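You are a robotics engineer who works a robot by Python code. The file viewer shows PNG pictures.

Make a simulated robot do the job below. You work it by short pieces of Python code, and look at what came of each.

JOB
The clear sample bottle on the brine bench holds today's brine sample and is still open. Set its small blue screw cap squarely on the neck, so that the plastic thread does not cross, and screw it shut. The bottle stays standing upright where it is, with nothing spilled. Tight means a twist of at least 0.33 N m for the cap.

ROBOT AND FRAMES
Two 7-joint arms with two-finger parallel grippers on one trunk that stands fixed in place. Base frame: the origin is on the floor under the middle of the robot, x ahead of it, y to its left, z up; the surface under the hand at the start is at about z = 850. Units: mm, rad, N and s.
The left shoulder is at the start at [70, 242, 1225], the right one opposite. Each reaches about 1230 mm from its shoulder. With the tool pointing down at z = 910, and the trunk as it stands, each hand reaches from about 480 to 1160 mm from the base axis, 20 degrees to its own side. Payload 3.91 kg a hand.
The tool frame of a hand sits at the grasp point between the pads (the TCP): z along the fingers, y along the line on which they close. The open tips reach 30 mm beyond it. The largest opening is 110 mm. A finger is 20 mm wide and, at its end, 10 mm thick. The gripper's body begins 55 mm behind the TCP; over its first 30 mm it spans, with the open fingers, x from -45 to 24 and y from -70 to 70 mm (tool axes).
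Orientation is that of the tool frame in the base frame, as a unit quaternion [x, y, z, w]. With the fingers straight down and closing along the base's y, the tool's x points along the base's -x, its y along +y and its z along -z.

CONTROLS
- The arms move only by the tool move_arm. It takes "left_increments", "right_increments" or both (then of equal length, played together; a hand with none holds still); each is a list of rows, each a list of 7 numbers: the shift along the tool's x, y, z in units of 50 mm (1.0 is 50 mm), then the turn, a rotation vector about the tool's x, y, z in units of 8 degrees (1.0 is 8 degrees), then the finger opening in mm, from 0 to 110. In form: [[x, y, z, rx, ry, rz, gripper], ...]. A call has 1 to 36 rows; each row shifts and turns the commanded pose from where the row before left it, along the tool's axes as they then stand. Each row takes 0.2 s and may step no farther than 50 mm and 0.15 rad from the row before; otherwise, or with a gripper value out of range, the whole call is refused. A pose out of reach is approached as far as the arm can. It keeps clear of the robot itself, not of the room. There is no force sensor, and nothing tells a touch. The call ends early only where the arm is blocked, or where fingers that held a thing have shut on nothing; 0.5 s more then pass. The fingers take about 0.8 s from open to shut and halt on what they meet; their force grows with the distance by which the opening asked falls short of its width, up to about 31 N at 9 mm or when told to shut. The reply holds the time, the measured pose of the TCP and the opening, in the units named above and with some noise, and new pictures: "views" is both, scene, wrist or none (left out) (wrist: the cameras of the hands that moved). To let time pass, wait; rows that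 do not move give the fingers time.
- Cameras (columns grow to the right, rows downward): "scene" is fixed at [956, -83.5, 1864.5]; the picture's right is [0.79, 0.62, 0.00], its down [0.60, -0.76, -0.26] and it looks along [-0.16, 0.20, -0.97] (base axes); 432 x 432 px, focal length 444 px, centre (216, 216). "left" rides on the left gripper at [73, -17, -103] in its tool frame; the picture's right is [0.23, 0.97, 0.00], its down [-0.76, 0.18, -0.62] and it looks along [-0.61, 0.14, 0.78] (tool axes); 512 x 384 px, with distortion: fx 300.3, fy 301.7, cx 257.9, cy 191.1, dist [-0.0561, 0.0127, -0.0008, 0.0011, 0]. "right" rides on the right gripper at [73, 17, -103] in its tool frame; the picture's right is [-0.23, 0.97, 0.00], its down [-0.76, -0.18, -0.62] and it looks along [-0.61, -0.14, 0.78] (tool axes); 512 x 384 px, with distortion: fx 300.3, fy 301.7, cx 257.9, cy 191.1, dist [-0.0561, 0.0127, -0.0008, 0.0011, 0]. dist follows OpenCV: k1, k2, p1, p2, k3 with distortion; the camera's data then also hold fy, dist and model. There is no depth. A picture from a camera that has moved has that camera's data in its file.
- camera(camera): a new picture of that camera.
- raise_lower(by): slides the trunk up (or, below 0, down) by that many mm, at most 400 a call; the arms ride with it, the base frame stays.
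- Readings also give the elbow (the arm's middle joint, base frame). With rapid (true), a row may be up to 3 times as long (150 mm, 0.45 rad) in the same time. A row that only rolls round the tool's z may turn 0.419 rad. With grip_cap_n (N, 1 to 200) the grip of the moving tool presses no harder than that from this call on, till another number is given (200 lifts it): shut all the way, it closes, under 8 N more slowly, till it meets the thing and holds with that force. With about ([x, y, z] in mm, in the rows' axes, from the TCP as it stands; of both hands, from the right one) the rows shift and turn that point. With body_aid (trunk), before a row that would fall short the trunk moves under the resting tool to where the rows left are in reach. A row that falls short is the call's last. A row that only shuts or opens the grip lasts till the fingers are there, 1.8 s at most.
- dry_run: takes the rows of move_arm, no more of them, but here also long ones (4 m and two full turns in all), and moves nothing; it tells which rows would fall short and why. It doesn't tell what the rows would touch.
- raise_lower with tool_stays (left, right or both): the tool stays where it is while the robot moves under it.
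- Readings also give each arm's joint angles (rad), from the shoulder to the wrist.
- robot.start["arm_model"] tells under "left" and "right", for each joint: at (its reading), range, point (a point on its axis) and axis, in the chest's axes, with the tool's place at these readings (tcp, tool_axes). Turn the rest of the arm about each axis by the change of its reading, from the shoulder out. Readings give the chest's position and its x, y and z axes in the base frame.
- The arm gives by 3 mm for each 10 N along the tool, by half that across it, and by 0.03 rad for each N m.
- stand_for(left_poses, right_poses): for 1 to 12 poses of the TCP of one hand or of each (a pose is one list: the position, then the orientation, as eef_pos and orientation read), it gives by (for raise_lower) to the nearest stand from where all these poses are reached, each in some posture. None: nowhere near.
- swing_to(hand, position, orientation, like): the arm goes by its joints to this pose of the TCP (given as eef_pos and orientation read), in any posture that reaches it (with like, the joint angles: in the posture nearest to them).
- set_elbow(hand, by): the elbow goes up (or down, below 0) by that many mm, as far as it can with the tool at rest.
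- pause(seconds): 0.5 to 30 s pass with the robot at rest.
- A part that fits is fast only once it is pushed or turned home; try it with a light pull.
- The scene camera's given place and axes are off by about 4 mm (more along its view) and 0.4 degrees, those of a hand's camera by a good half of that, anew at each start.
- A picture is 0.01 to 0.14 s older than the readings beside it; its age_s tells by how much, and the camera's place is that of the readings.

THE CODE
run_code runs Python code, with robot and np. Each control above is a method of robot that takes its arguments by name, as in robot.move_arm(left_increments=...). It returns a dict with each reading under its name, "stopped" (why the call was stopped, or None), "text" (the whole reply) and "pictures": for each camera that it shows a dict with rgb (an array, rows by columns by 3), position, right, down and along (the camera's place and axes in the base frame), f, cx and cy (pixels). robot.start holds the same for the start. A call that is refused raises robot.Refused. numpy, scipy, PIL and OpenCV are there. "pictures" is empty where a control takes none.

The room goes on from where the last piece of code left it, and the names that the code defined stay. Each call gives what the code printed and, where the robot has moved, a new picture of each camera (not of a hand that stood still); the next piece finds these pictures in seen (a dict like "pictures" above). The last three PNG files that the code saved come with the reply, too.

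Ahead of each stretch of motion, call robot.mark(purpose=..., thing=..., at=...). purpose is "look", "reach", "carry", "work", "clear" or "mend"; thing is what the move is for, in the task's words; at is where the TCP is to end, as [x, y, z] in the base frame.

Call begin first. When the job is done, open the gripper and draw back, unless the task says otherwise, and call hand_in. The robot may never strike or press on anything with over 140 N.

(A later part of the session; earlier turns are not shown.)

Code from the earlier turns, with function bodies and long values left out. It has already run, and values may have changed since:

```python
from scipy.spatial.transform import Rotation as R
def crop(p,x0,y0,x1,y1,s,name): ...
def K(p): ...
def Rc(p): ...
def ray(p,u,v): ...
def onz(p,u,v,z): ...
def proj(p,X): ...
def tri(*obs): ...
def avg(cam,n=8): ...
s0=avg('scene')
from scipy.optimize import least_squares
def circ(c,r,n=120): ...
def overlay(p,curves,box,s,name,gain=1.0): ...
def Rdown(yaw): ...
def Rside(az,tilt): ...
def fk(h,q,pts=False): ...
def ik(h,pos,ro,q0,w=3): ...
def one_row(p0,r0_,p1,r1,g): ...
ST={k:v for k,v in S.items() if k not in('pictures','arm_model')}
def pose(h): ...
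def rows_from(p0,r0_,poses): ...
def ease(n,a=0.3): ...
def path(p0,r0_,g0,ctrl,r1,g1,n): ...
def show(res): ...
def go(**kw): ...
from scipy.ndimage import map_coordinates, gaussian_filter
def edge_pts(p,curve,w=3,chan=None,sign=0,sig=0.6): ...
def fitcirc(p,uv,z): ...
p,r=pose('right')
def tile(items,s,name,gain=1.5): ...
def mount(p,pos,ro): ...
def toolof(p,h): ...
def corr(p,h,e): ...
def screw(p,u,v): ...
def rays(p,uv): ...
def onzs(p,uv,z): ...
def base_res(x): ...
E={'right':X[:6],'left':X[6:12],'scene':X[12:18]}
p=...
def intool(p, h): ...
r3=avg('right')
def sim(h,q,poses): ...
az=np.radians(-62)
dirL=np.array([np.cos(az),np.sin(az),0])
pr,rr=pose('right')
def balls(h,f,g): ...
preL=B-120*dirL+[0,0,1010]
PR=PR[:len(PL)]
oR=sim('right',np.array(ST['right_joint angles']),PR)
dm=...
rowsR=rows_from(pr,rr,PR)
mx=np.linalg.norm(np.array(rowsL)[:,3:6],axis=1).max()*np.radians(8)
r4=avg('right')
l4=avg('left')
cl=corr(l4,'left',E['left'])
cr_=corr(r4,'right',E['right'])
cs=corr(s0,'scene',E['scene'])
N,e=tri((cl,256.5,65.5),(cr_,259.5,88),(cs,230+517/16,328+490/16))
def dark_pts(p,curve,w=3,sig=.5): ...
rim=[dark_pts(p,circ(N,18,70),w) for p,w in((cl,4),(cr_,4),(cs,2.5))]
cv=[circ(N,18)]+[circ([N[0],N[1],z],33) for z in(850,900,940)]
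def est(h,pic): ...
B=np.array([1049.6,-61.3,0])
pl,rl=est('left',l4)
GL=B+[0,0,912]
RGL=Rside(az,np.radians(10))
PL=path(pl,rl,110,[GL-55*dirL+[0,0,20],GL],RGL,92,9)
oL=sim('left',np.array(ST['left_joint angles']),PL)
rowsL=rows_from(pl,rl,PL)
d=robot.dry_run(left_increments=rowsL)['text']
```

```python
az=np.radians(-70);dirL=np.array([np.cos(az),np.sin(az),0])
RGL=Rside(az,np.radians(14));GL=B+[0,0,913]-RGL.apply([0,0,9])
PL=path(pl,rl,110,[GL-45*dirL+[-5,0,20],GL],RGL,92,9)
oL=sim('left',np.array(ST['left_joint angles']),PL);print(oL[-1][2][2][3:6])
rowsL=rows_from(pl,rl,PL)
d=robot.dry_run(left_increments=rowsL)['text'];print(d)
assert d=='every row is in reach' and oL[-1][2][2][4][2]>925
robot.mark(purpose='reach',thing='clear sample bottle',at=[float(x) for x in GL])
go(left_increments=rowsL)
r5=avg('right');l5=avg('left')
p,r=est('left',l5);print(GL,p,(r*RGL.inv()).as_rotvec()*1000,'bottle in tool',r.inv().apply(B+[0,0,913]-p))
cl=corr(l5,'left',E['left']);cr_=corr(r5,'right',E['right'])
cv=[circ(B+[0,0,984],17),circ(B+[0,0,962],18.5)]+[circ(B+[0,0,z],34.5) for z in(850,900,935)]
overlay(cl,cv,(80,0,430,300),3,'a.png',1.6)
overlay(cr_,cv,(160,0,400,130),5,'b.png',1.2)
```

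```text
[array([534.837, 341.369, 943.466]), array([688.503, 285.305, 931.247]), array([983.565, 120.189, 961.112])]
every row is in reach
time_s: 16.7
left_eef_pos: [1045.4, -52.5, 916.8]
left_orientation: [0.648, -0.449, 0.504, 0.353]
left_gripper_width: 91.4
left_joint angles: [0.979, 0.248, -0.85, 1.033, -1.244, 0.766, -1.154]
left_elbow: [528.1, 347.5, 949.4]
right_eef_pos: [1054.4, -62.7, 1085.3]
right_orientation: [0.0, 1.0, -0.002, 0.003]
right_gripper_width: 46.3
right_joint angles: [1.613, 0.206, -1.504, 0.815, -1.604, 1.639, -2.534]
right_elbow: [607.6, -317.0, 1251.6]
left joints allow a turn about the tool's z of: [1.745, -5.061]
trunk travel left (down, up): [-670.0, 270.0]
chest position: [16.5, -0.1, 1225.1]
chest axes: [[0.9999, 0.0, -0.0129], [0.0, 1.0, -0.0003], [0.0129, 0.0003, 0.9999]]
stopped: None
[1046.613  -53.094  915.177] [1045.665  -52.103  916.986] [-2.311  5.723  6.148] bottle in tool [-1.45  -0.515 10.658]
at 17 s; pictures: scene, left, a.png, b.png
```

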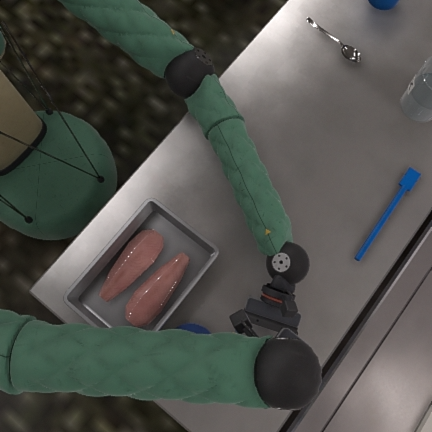

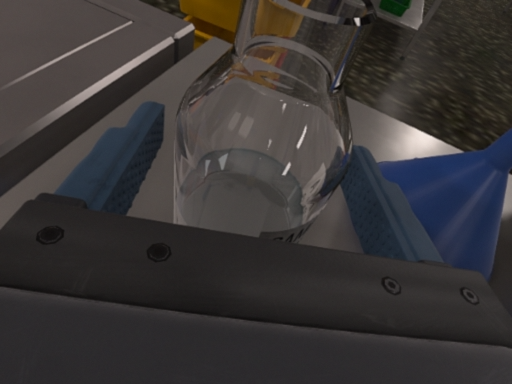

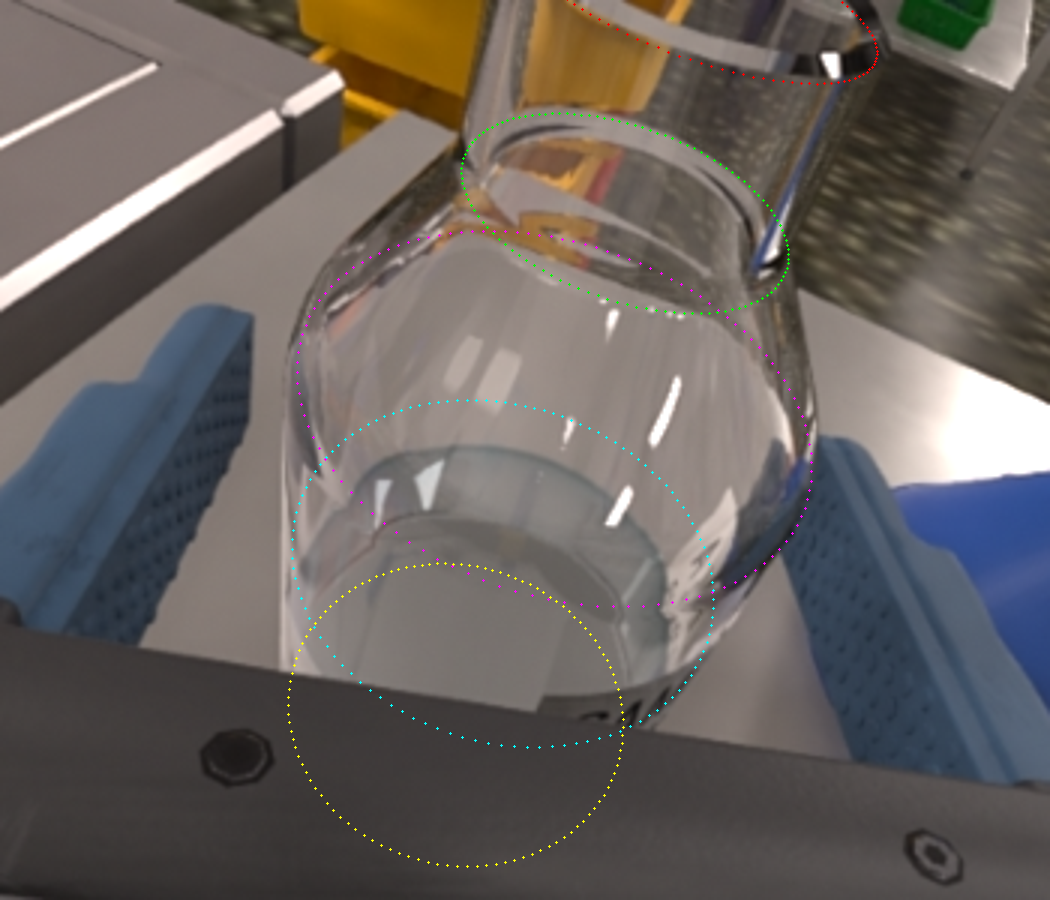

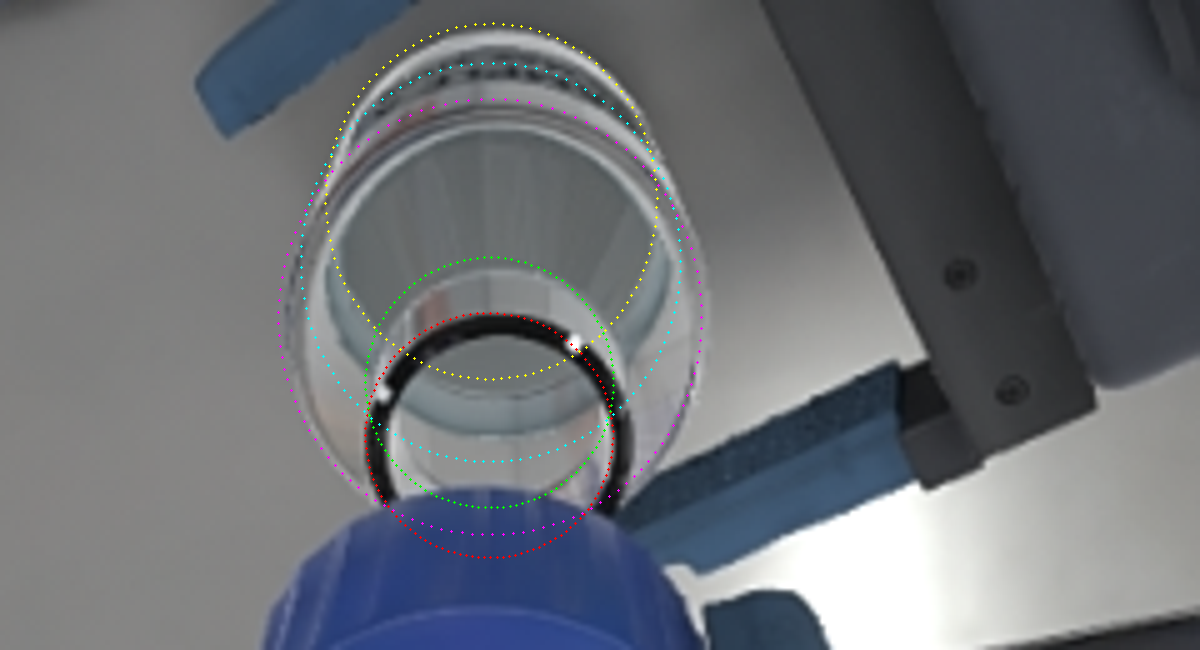

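```python
robot.mark(purpose='reach',thing='clear sample bottle',at=[float(x) for x in GL])
go(left_increments=[[0,0,0,0,0,0,g] for g in(80,73,67,60)])
r6=avg('right');l6=avg('left')
cl=corr(l6,'left',E['left']);cr_=corr(r6,'right',E['right'])
overlay(cl,cv,(80,0,430,300),3,'a.png',1.6)
for pic in(r4,r5,r6):
    t=intool(pic,'right');u=dark_pts(t,circ([-3,1,-102],17,70),4);print([fitcirc(t,u,z)[0] for z in(-101,-103)],toolof(pic,'right')[0],(toolof(pic,'right')[1]*Rdown(0).inv()).as_rotvec()*1000)
tile([(r3,(190,85,330,215)),(r6,(190,85,330,215))],5,'b.png',1.3)
```

```text
time_s: 17.9
left_eef_pos: [1046.3, -51.7, 916.4]
left_orientation: [0.647, -0.451, 0.505, 0.352]
left_gripper_width: 69.1
left_joint angles: [0.981, 0.246, -0.85, 1.03, -1.244, 0.768, -1.161]
left_elbow: [524.0, 346.2, 952.8]
right_eef_pos: [1054.3, -62.7, 1085.3]
right_orientation: [-0.001, 1.0, -0.002, 0.003]
right_gripper_width: 46.3
right_joint angles: [1.613, 0.206, -1.504, 0.817, -1.604, 1.639, -2.534]
right_elbow: [607.6, -317.0, 1251.6]
left joints allow a turn about the tool's z of: [1.745, -5.061]
trunk travel left (down, up): [-670.0, 270.0]
chest position: [16.5, -0.1, 1225.1]
chest axes: [[0.9999, 0.0, -0.0129], [0.0, 1.0, -0.0002], [0.0129, 0.0002, 0.9999]]
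stopped: None
[array([-3.553,  1.927, 16.815]), array([-2.844,  1.769, 16.98 ])] [1053.087  -62.05  1087.34 ] [-3.555 -3.967  1.572]
[array([-3.093,  2.521, 16.899]), array([-2.379,  2.369, 17.065])] [1054.304  -62.585 1084.776] [-3.819 -4.383  0.113]
[array([-3.948,  2.39 , 16.875]), array([-3.242,  2.237, 17.04 ])] [1054.208  -62.684 1084.779] [-3.819 -4.422  0.12 ]
at 18 s; pictures: scene, left, a.png, b.png
```

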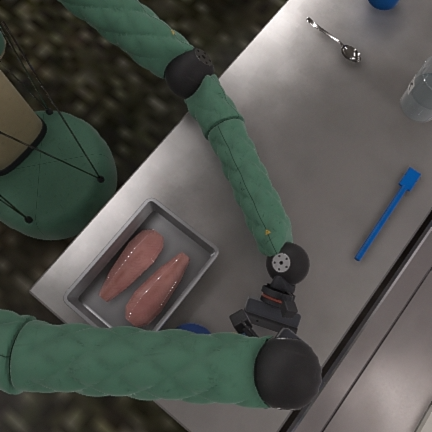

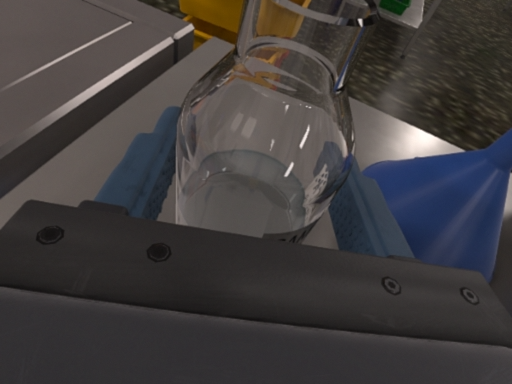

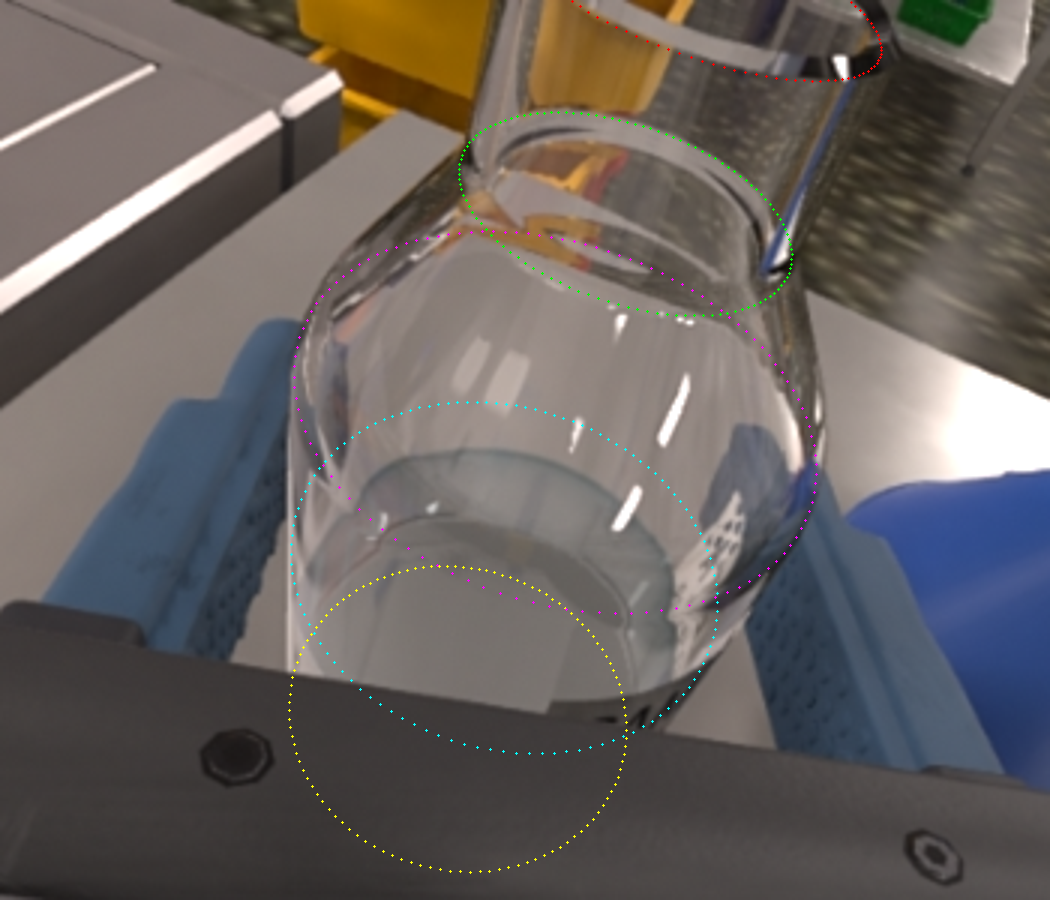

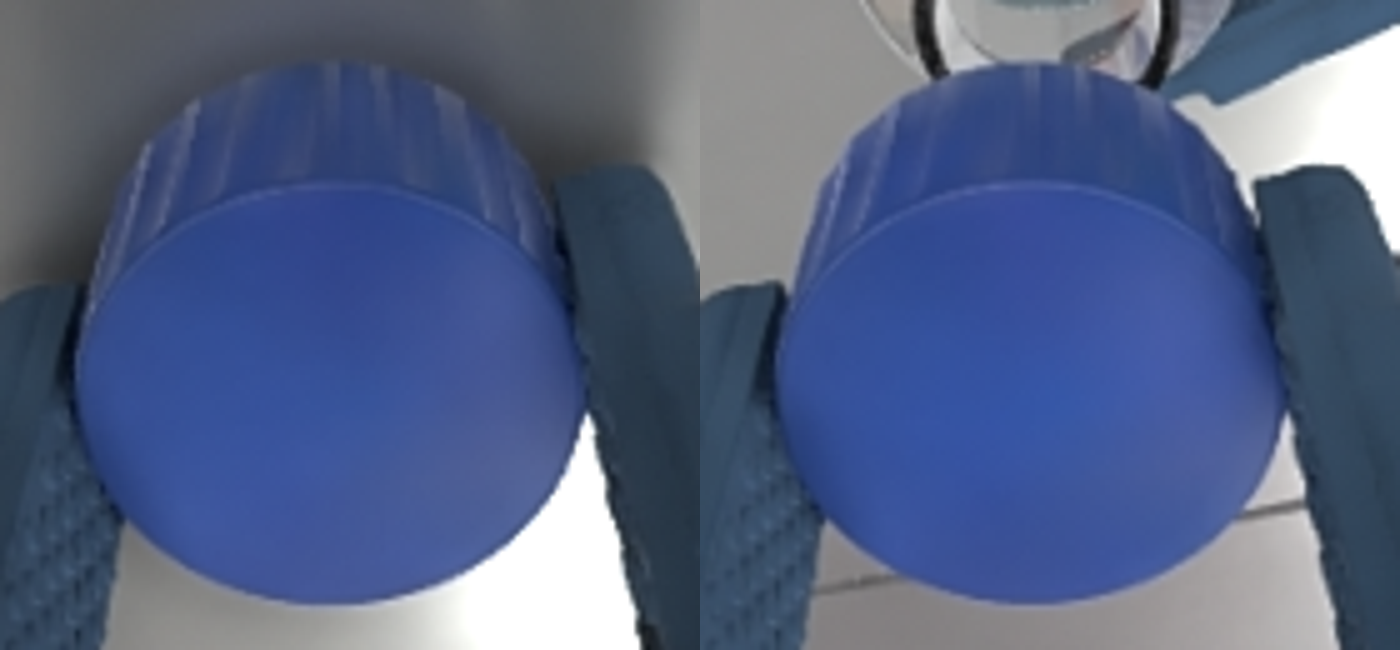

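```python
pr,rr=toolof(r6,'right')
RCAP=R.from_rotvec([0.002,0,0])*Rdown(0)
tgt=[1050.2,-60.4,1047]
rows=rows_from(pr,rr,path(pr,rr,0,[tgt],RCAP,0,4))
robot.mark(purpose='carry',thing='small blue screw cap',at=[1050.2,-60.4,1006])
go(right_increments=rows)
r7=avg('right');l7=avg('left')
p,r=toolof(r7,'right');print(p,(r*Rdown(0).inv()).as_rotvec()*1000)
t=intool(r7,'right');zz=984-p[2]
u=dark_pts(t,circ([0,0,zz],17,140),4);print(len(u))
for z in(zz-1,zz,zz+1):
    Xp=onzs(t,u,z)[:,:2];print(z,least_squares(lambda a:np.linalg.norm(Xp-a,axis=1)-16.9,[0,0],loss='soft_l1',f_scale=.2).x)
overlay(t,[circ([.4,-.4,zz],17),circ([.4,-.4,zz-22],18.5),circ([.4,-.4,zz-49],35),circ([.4,-.4,-36.5],24.3)],(180,20,340,160),7,'a.png',1.2)
```

```text
time_s: 19.2
left_eef_pos: [1046.2, -51.7, 916.4]
left_orientation: [0.647, -0.451, 0.505, 0.352]
left_gripper_width: 69.0
left_joint angles: [0.981, 0.246, -0.85, 1.03, -1.244, 0.768, -1.161]
left_elbow: [524.0, 346.2, 952.8]
right_eef_pos: [1047.7, -61.3, 1048.7]
right_orientation: [0.0, 1.0, 0.002, 0.0]
right_gripper_width: 46.3
right_joint angles: [1.576, 0.218, -1.511, 0.845, -1.611, 1.606, -2.517]
right_elbow: [607.4, -321.9, 1231.0]
right joints allow a turn about the tool's z of: [5.585, -0.349]
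trunk travel left (down, up): [-670.0, 270.0]
chest position: [16.4, -0.1, 1225.1]
chest axes: [[0.9999, 0.0, -0.0128], [0.0, 1.0, -0.0002], [0.0128, 0.0002, 0.9999]]
stopped: None
[1048.1    -61.659 1048.575] [4.176 0.535 0.161]
17
-65.57502914362567 [ 1.762 -1.069]
-64.57502914362567 [ 1.407 -0.982]
-63.57502914362567 [ 1.051 -0.894]
at 19 s; pictures: scene, right, a.png
```

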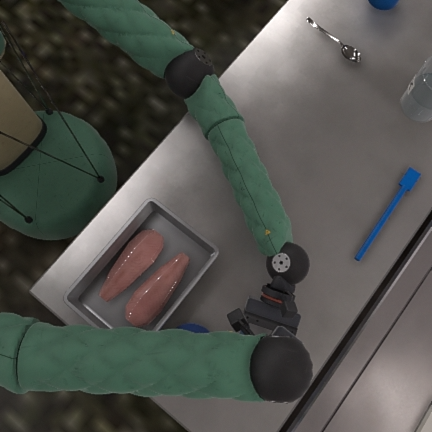

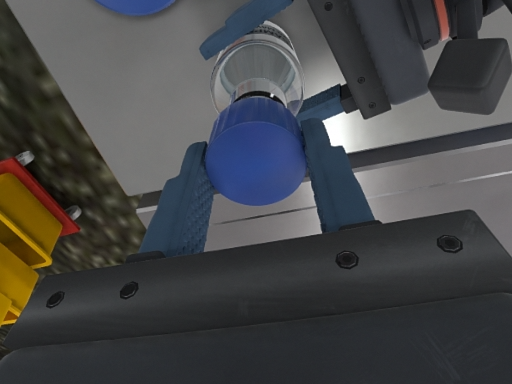

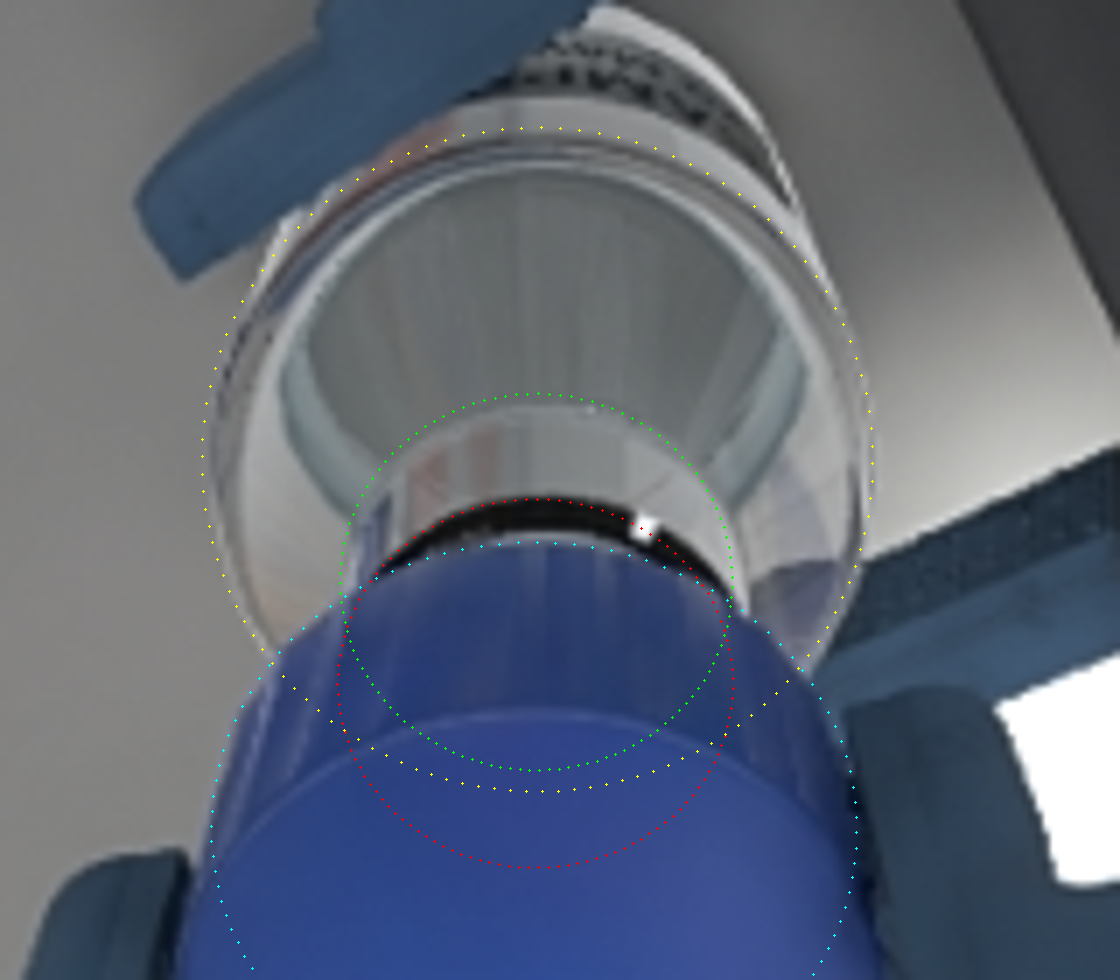

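```python
def rel(h,d,n,g,roll=0):
    r=pose(h)[1]; s=np.diff(np.r_[0,ease(n)]) if n>1 else [1.0]
    v=Rdown(0).inv().apply(d)
    return [[float(x) for x in v*k/50]+[0,0,0,g] for k in s]
rows=rel('right',[1.3,.6,-14],1,0)+rel('right',[0,0,-11],1,0)+rel('right',[0,0,-6],1,0)+rel('right',[0,0,-4],1,0)
go(right_increments=rows)
r8=avg('right');l8=avg('left')
p,r=toolof(r8,'right');print(p,(r*Rdown(0).inv()).as_rotvec()*1000)
cb=p+r.apply([-.4,-.4,36.5]);print('cap bottom',cb)
overlay(corr(l8,'left',E['left']),[circ(cb,24),circ([1049,-61.3,962],18.5)],(190,0,430,130),5,'a.png',1.8)
t=intool(r8,'right');zz=984-p[2]
overlay(t,[circ([.4,-.4,zz-22],18.5),circ([.4,-.4,zz-49],35)],(170,30,350,170),6,'b.png',1.2)
```

```text
time_s: 20.3
left_eef_pos: [1046.2, -51.6, 916.4]
left_orientation: [0.648, -0.451, 0.504, 0.352]
left_gripper_width: 69.0
left_joint angles: [0.981, 0.243, -0.848, 1.021, -1.241, 0.771, -1.164]
left_elbow: [525.3, 347.5, 949.6]
right_eef_pos: [1046.7, -59.0, 1020.8]
right_orientation: [0.0, 1.0, 0.001, 0.004]
right_gripper_width: 46.4
right_joint angles: [1.55, 0.216, -1.522, 0.841, -1.625, 1.573, -2.519]
right_elbow: [604.3, -321.8, 1216.3]
right joints allow a turn about the tool's z of: [5.585, -0.349]
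trunk travel left (down, up): [-670.0, 270.0]
chest position: [13.5, -0.1, 1224.3]
chest axes: [[0.9999, -0.0001, -0.011], [0.0001, 1.0, -0.0002], [0.011, 0.0002, 0.9999]]
stopped: None
[1047.851  -60.135 1021.688] [ 1.85  -5.892 -0.331]
cap bottom [1048.466  -60.468  985.19 ]
at 20 s; pictures: scene, right, a.png, b.png
```

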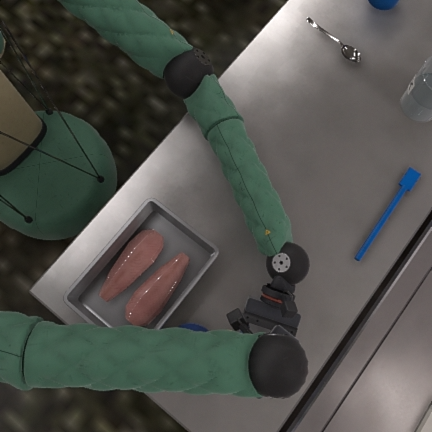

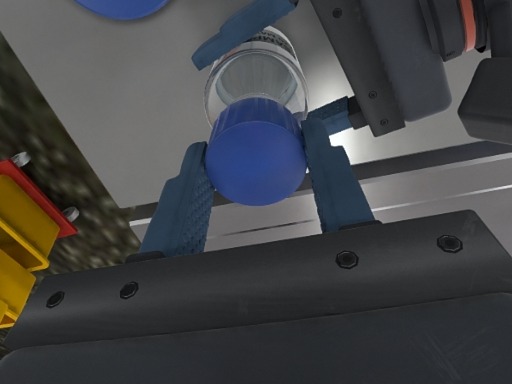

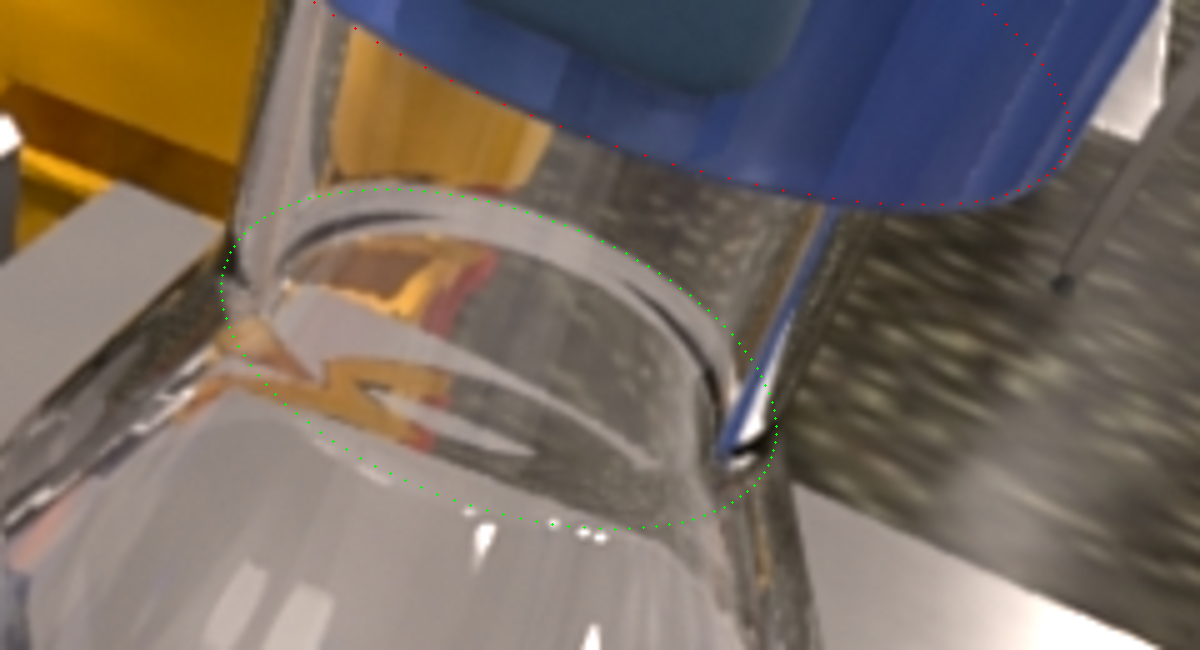

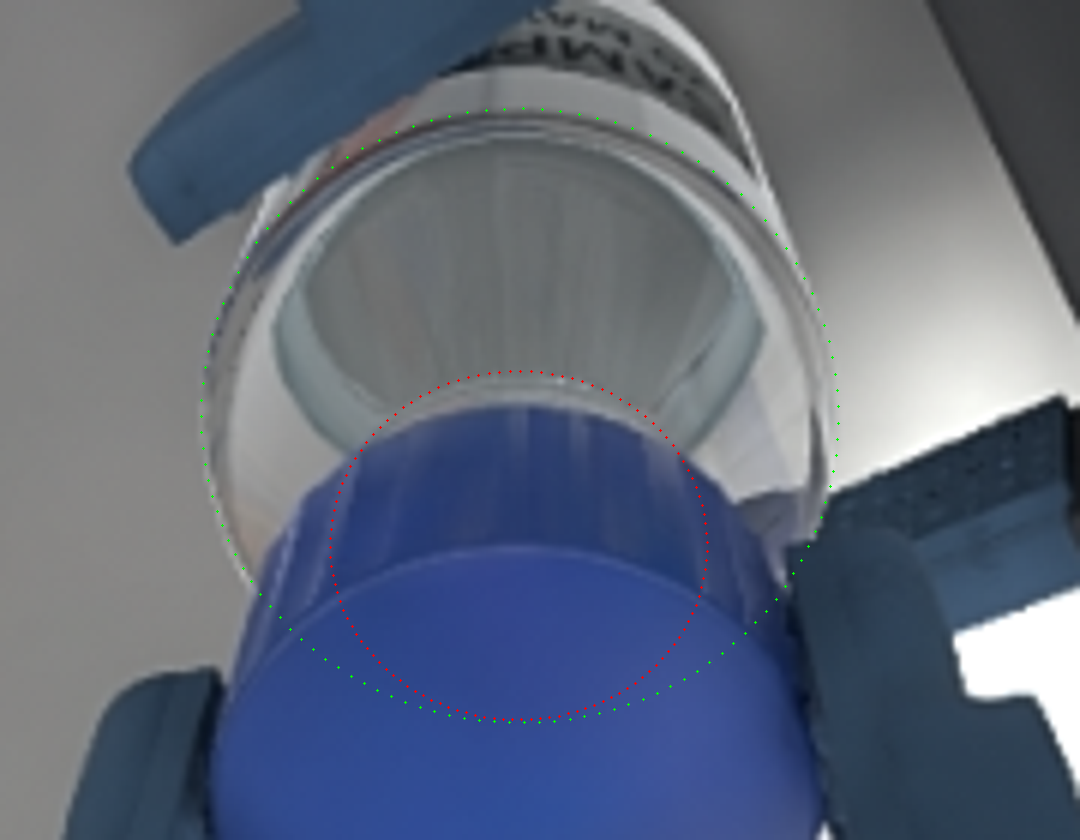

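```python
crop(np.clip(l7['rgb']*2,0,255),220,0,420,110,6,'a.png')
crop(np.clip(l8['rgb']*2,0,255),220,0,430,110,6,'b.png')
t8=intool(r8,'right')
uv8,st=edge_pts(t8,circ([0.4,-.4,-12.5],23.5,60),3);uv8=uv8[st>2]
t7=intool(r7,'right')
uv7,st=edge_pts(t7,circ([0.4,-.4,-12.5],23.5,60),3);uv7=uv7[st>2]
print(fitcirc(t7,uv7,-12.5),fitcirc(t8,uv8,-12.5))
tile([(r7,(190,85,330,215)),(r8,(190,85,330,215))],5,'c.png',1.3)
for p in(l6,l7,l8):print(toolof(p,'left')[0],(toolof(p,'left')[1]*RGL.inv()).as_rotvec()*1000)
```

```text
(array([ 0.374, -0.351, 23.445]), np.float64(0.32964368754808)) (array([ 0.389, -0.435, 23.591]), np.float64(0.41838271390069187))
[1046.468  -52.966  916.407] [0.019 1.781 3.694]
[1046.36   -52.941  916.385] [0.268 1.882 3.713]
[1046.261  -52.955  916.385] [0.1   3.145 3.977]
at 20 s; pictures: a.png, b.png, c.png
```

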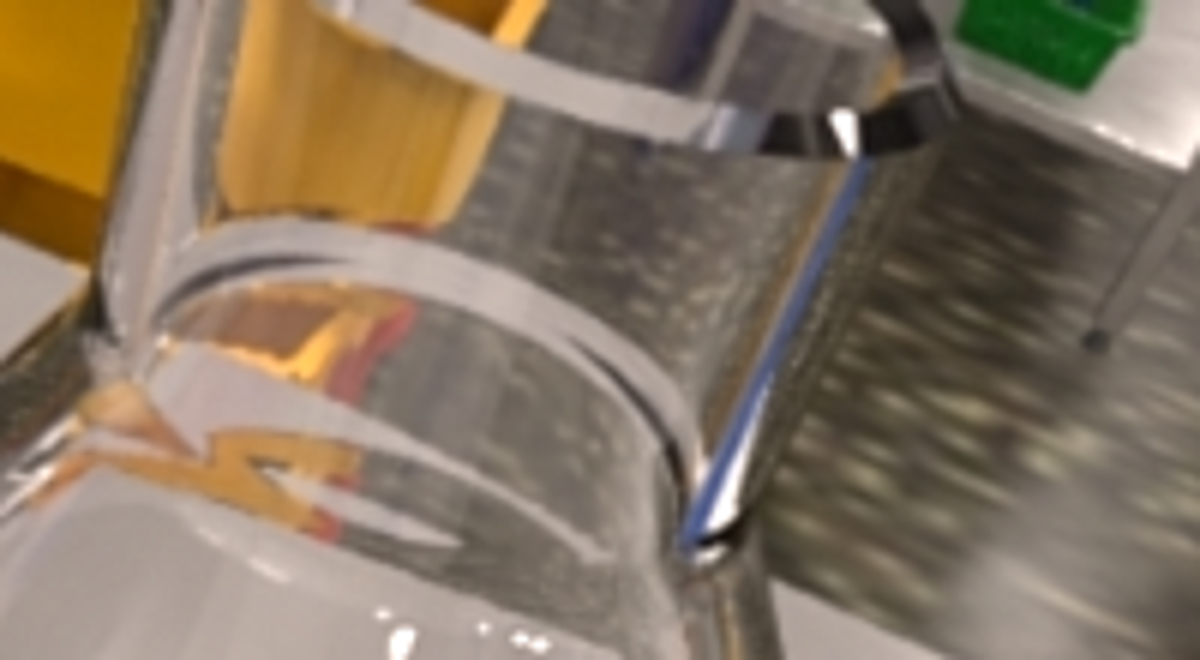

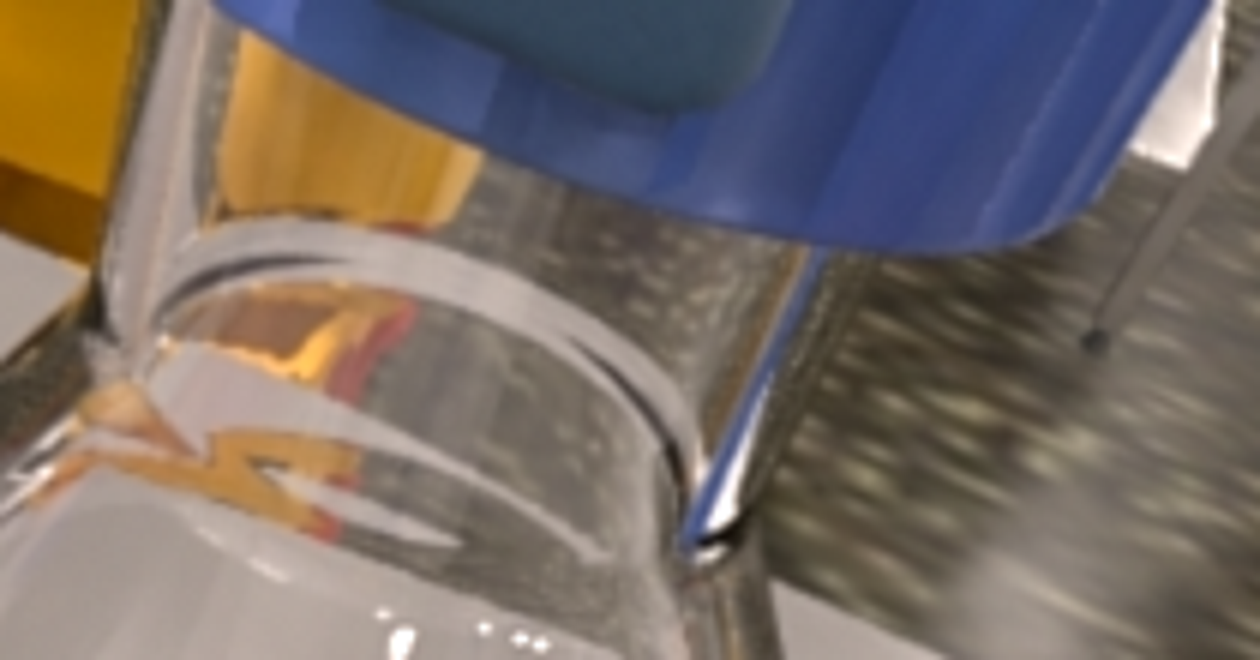

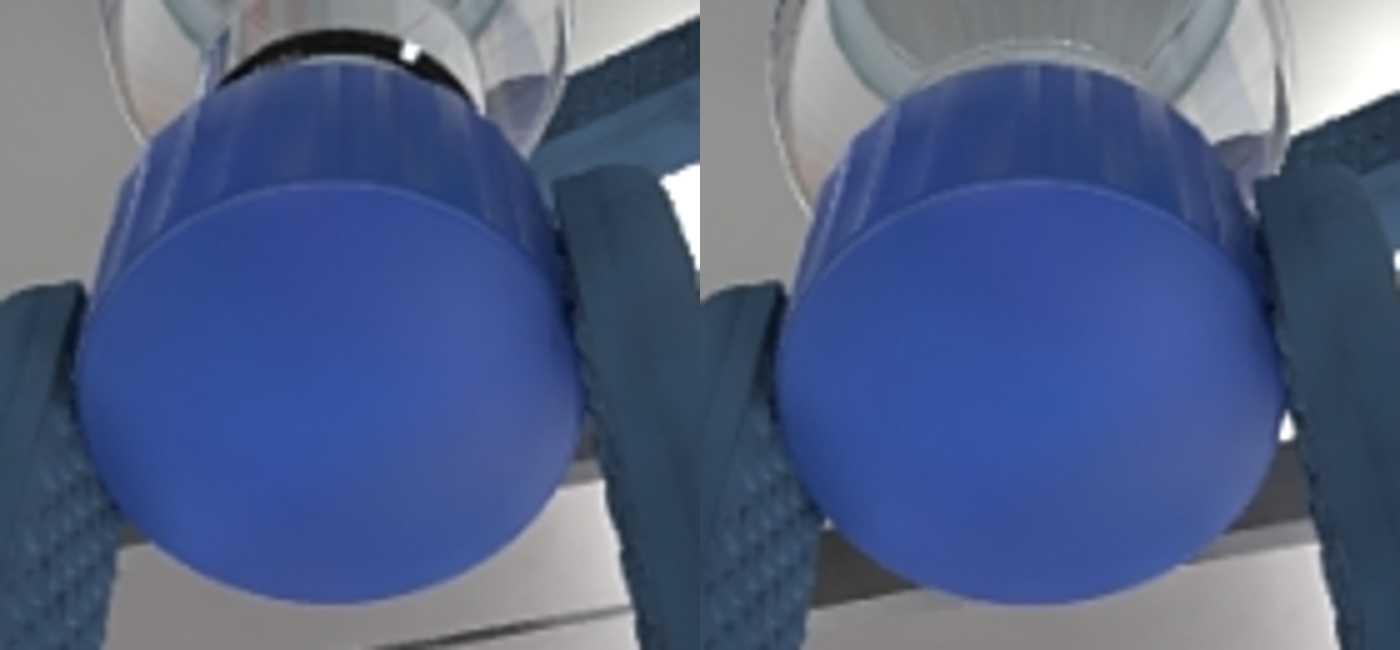

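```python
c7=corr(l7,'left',E['left']);c8=dict(c7);c8['rgb']=l8['rgb']
ro_=np.array([(315,5),(360,32),(420,62),(500,92),(580,118),(680,143),(765,153),(830,156),(890,152),(935,140),(958,110),(953,70),(930,20)])/6+[220,0]
ri_=np.array([(410,0),(470,30),(540,57),(620,84),(700,103),(770,113),(830,112),(880,100),(898,65),(885,25)])/6+[220,0]
cb_=np.array([(215,8),(240,32),(330,80),(410,118),(485,150),(570,181),(650,207),(730,228),(810,244),(900,253),(970,252),(1040,238),(1090,205)])/6+[220,0]
a,_=fitcirc(c8,cb_,984)
cc=circ([a[0],a[1],984],a[2],200);uv=proj(c8,cc)
near=((cc[:,:2]-a[:2])@(c8['position'][:2]-a[:2])/np.linalg.norm(c8['position'][:2]-a[:2])>7)&(uv[:,1]>3)
ue,st=edge_pts(c8,cc,2.5);ue=ue[near&(st>2)]
for z in(981,982,983,984,985,986):
    print(z,'rim out',fitcirc(c7,ro_,z)[0],'in',fitcirc(c7,ri_,z)[0],'cap',fitcirc(c8,ue,z))
def azi(p,u,v):
    r=rays(p,[[u,v]])[0];return np.degrees(np.arctan2(r[1],r[0]))
print('cam',c7['position'])
print('neck left',[azi(c7,220+u/6,v/6) for u,v in[(135,5),(118,130),(100,250)]],'right',[azi(c7,220+u/6,v/6) for u,v in[(958,110),(860,310),(758,515)]],'cap right',[azi(c7,220+u/6,v/6) for u,v in[(1100,195),(1135,140),(1210,5)]])
# in the right camera: neck foot arc
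for pic,z0 in((r6,1085),(r7,1048.6),(r8,1021.3)):
    t=intool(pic,'right');z=962-z0
    c0=[-3.9,2.4,z] if pic is r6 else [1.5,0,z]
    cc=circ(c0,18.5,120);ang=np.linspace(0,360,120);m=abs(ang-167)<38
    u,st=edge_pts(t,cc,3);u=u[m&(st>1.5)];Xp=onzs(t,u,z)[:,:2]
    print(z0,len(u),least_squares(lambda a:np.linalg.norm(Xp-a,axis=1)-18.5,[0,0],loss='soft_l1',f_scale=.2).x)
```

```text
981 rim out [1052.387  -74.696   21.659] in [1050.798  -75.058   16.607] cap (array([1049.273,  -73.187,   26.282]), np.float64(0.20904565587762208))
982 rim out [1051.768  -71.256   20.94 ] in [1050.232  -71.608   16.057] cap (array([1048.761,  -69.804,   25.416]), np.float64(0.20199189143723661))
983 rim out [1051.149  -67.816   20.22 ] in [1049.667  -68.158   15.507] cap (array([1048.249,  -66.421,   24.549]), np.float64(0.19494427963103717))
984 rim out [1050.53   -64.376   19.501] in [1049.102  -64.708   14.957] cap (array([1047.736,  -63.037,   23.683]), np.float64(0.1879032698923094))
985 rim out [1049.911  -60.936   18.782] in [1048.536  -61.258   14.407] cap (array([1047.224,  -59.654,   22.817]), np.float64(0.18086933307020583))
986 rim out [1049.292  -57.497   18.062] in [1047.971  -57.808   13.857] cap (array([1046.712,  -56.27 ,   21.95 ]), np.float64(0.17384296176287686))
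cam [1033.742   29.134 1011.197]
neck left [np.float64(-68.50396022943923), np.float64(-68.64214581144981), np.float64(-68.73224943598736)] right [np.float64(-91.67288038754795), np.float64(-91.78499708368886), np.float64(-91.88246154954807)] cap right [np.float64(-96.18892594642588), np.float64(-96.25040456258986), np.float64(-96.1543057746799)]
1085 25 [-4.421  2.479]
1048.6 25 [ 1.374 -0.174]
1021.3 10 [ 2.827 -0.591]
at 20 s; pictures: none, as the robot has not moved
```

```python
def capfit(lp,rad=None,z0=985,c0=(1049,-61.5),w=6):
    c=dict(c7);c['rgb']=lp['rgb']
    im=gaussian_filter(lp['rgb'],(.7,.7,0));bl=(im[...,2]-im[...,0])/(im.sum(2)+10)
    pts=[]
    for u in range(225,412,2):
        col=bl[:190,u]
        m=(col>0.09)
        if not m[:3].all(): continue
        i=np.argmin(m)
        if i>3: pts.append((u+.5,i-1+(col[i-1]-.09)/(col[i-1]-col[i])+.5))
    pts=np.array(pts)
    if len(pts)<10: return None
    def res(a): return np.linalg.norm(onzs(c,pts,a[1])[:,:2]-[a[0],-61.5],axis=1)-a[2]
    s=least_squares(res,[1049,z0,23.4],loss='cauchy',f_scale=.3)
    return s.x,np.median(abs(s.fun)),len(pts)
print('before',capfit(l8))
def look(tag):
    rp=avg('right',5);lp=avg('left',5);LOG.append((tag,dict(ST),rp,lp))
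    p,r=toolof(rp,'right');z=r.apply([0,0,1]);x=r.apply([-1,0,0]);print('R',p,'tilt',z[:2]*1000,'yaw',np.degrees(np.arctan2(x[1],x[0])))
    p,r=toolof(lp,'left');print('L',p,(r*RGL.inv()).as_rotvec()*1000)
    print('cap x,z,r in left cam (neck x 1049.4, rim 984.8):',capfit(lp))
    crop(np.clip(lp['rgb']*1.9,0,255),160,0,440,260,4,'a.png')
    return rp,lp
LOG=[]
robot.mark(purpose='mend',thing='small blue screw cap',at=[1049.5,-60.5,1022])
go(right_increments=rel('right',[0,0,6.5],1,0)+rel('right',[1.3,-.2,2],1,0))
r9,l9=look('lift')
```

```text
before (array([1046.985,  984.393,   22.672]), np.float64(0.10604682961728962), 76)
time_s: 21.4
left_eef_pos: [1046.5, -51.5, 916.4]
left_orientation: [0.646, -0.452, 0.504, 0.353]
left_gripper_width: 69.0
left_joint angles: [0.981, 0.246, -0.848, 1.03, -1.244, 0.768, -1.161]
left_elbow: [524.2, 346.9, 950.8]
right_eef_pos: [1050.1, -59.2, 1020.7]
right_orientation: [-0.001, 1.0, 0.002, 0.0]
right_gripper_width: 46.3
right_joint angles: [1.552, 0.211, -1.52, 0.831, -1.62, 1.58, -2.524]
right_elbow: [604.8, -321.5, 1215.0]
right joints allow a turn about the tool's z of: [5.585, -0.349]
trunk travel left (down, up): [-670.0, 270.0]
chest position: [15.6, -0.3, 1223.5]
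chest axes: [[0.9999, 0.0, -0.0128], [0.0, 1.0, -0.0002], [0.0128, 0.0002, 0.9999]]
stopped: None
R [1049.694  -60.689 1021.176] tilt [-0.558  4.   ] yaw -0.00044567430364517315
L [1046.576  -52.761  916.404] [0.046 1.843 3.859]
cap x,z,r in left cam (neck x 1049.4, rim 984.8): (array([1048.724,  984.394,   22.467]), np.float64(0.09548939543924284), 76)
at 21 s; pictures: scene, a.png
```

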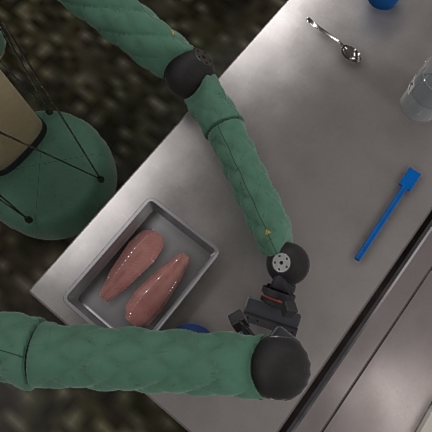

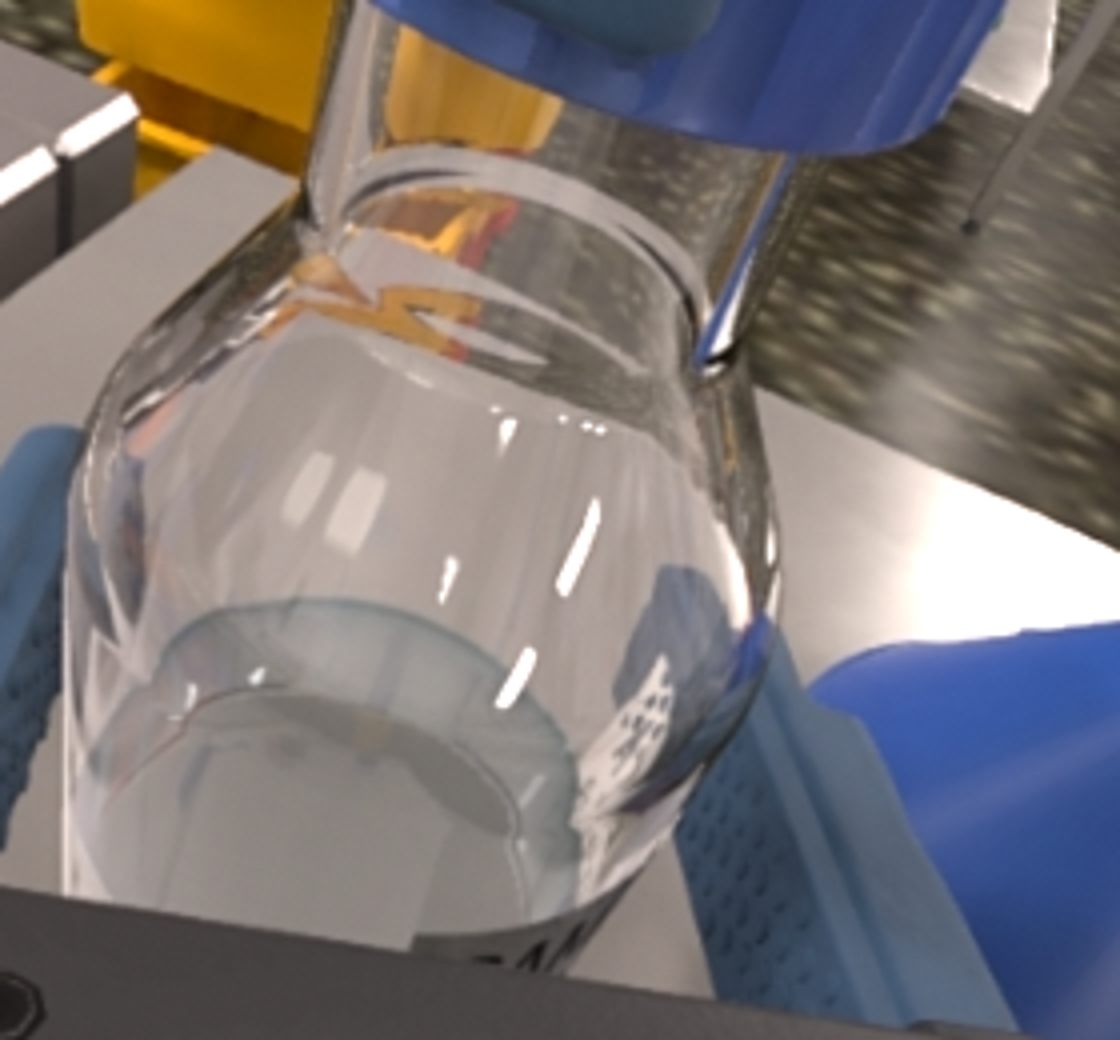

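```python
robot.mark(purpose='carry',thing='small blue screw cap',at=[1050,-60.5,1006])
go(right_increments=rel('right',[0.3,0,-4.5],2,0))
r10,l10=look('down1')
```

```text
time_s: 22.1
left_eef_pos: [1046.4, -51.3, 916.4]
left_orientation: [0.646, -0.451, 0.505, 0.353]
left_gripper_width: 69.0
left_joint angles: [0.979, 0.246, -0.848, 1.03, -1.243, 0.77, -1.161]
left_elbow: [524.2, 346.9, 950.8]
right_eef_pos: [1050.7, -60.2, 1019.2]
right_orientation: [0.0, 1.0, 0.001, -0.001]
right_gripper_width: 46.3
right_joint angles: [1.548, 0.209, -1.522, 0.827, -1.62, 1.58, -2.525]
right_elbow: [607.9, -320.6, 1212.9]
right joints allow a turn about the tool's z of: [5.585, -0.349]
trunk travel left (down, up): [-670.0, 270.0]
chest position: [15.5, -0.3, 1223.5]
chest axes: [[0.9999, -0.0001, -0.0128], [0.0001, 1.0, -0.0002], [0.0128, 0.0002, 0.9999]]
stopped: None
R [1050.258  -59.386 1018.341] tilt [-2.933  1.739] yaw 0.028215451028120973
L [1046.577  -52.597  916.41 ] [-1.347  2.704  3.652]
cap x,z,r in left cam (neck x 1049.4, rim 984.8): (array([1049.276,  981.595,   23.29 ]), np.float64(0.19075982044498474), 87)
at 22 s; pictures: scene, right, a.png
```

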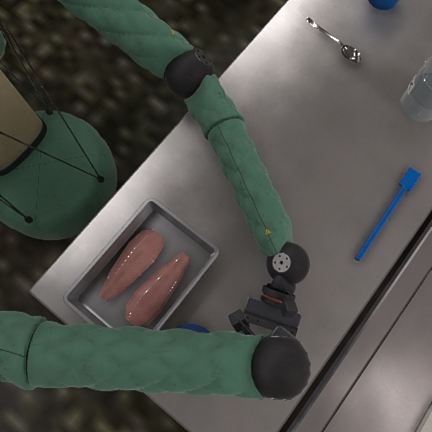

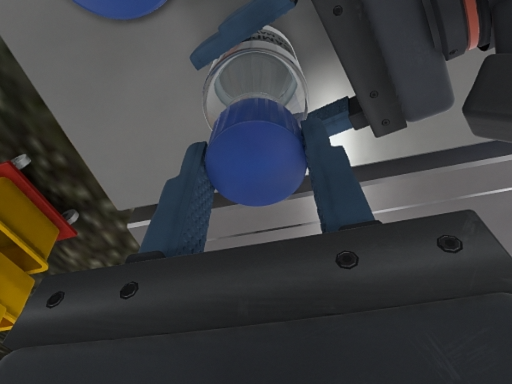

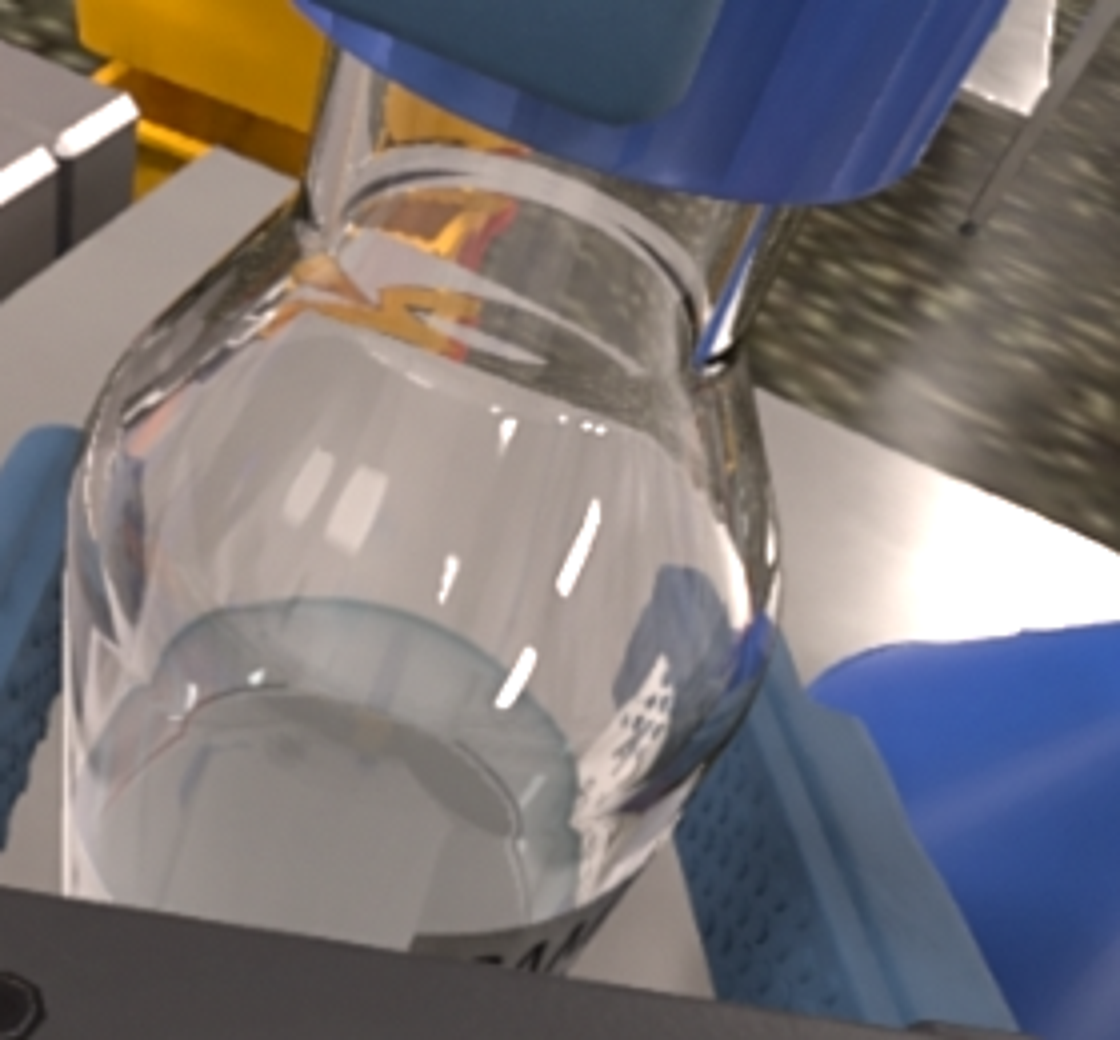

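```python
go(right_increments=rel('right',[0,0,-8],2,0))
r11,l11=look('down2')
```

```text
time_s: 22.9
left_eef_pos: [1047.3, -51.9, 917.7]
left_orientation: [0.646, -0.451, 0.504, 0.354]
left_gripper_width: 69.0
left_joint angles: [0.981, 0.246, -0.848, 1.028, -1.243, 0.77, -1.161]
left_elbow: [524.2, 346.9, 950.8]
right_eef_pos: [1050.0, -59.3, 1011.0]
right_orientation: [0.0, 1.0, 0.001, -0.002]
right_gripper_width: 46.3
right_joint angles: [1.541, 0.208, -1.525, 0.824, -1.623, 1.573, -2.527]
right_elbow: [608.4, -319.2, 1210.8]
right joints allow a turn about the tool's z of: [5.585, -0.349]
trunk travel left (down, up): [-670.0, 270.0]
chest position: [15.4, -0.3, 1223.5]
chest axes: [[0.9999, 0.0, -0.0127], [0.0, 1.0, -0.0002], [0.0127, 0.0002, 0.9999]]
stopped: None
R [1050.73   -58.565 1010.047] tilt [-4.135  2.118] yaw 0.013661394408398333
L [1047.168  -52.24   916.433] [-2.798  2.555  3.372]
cap x,z,r in left cam (neck x 1049.4, rim 984.8): (array([2068.414, 1011.197, 1038.634]), np.float64(0.0), 93)
at 23 s; pictures: scene, right, a.png
```

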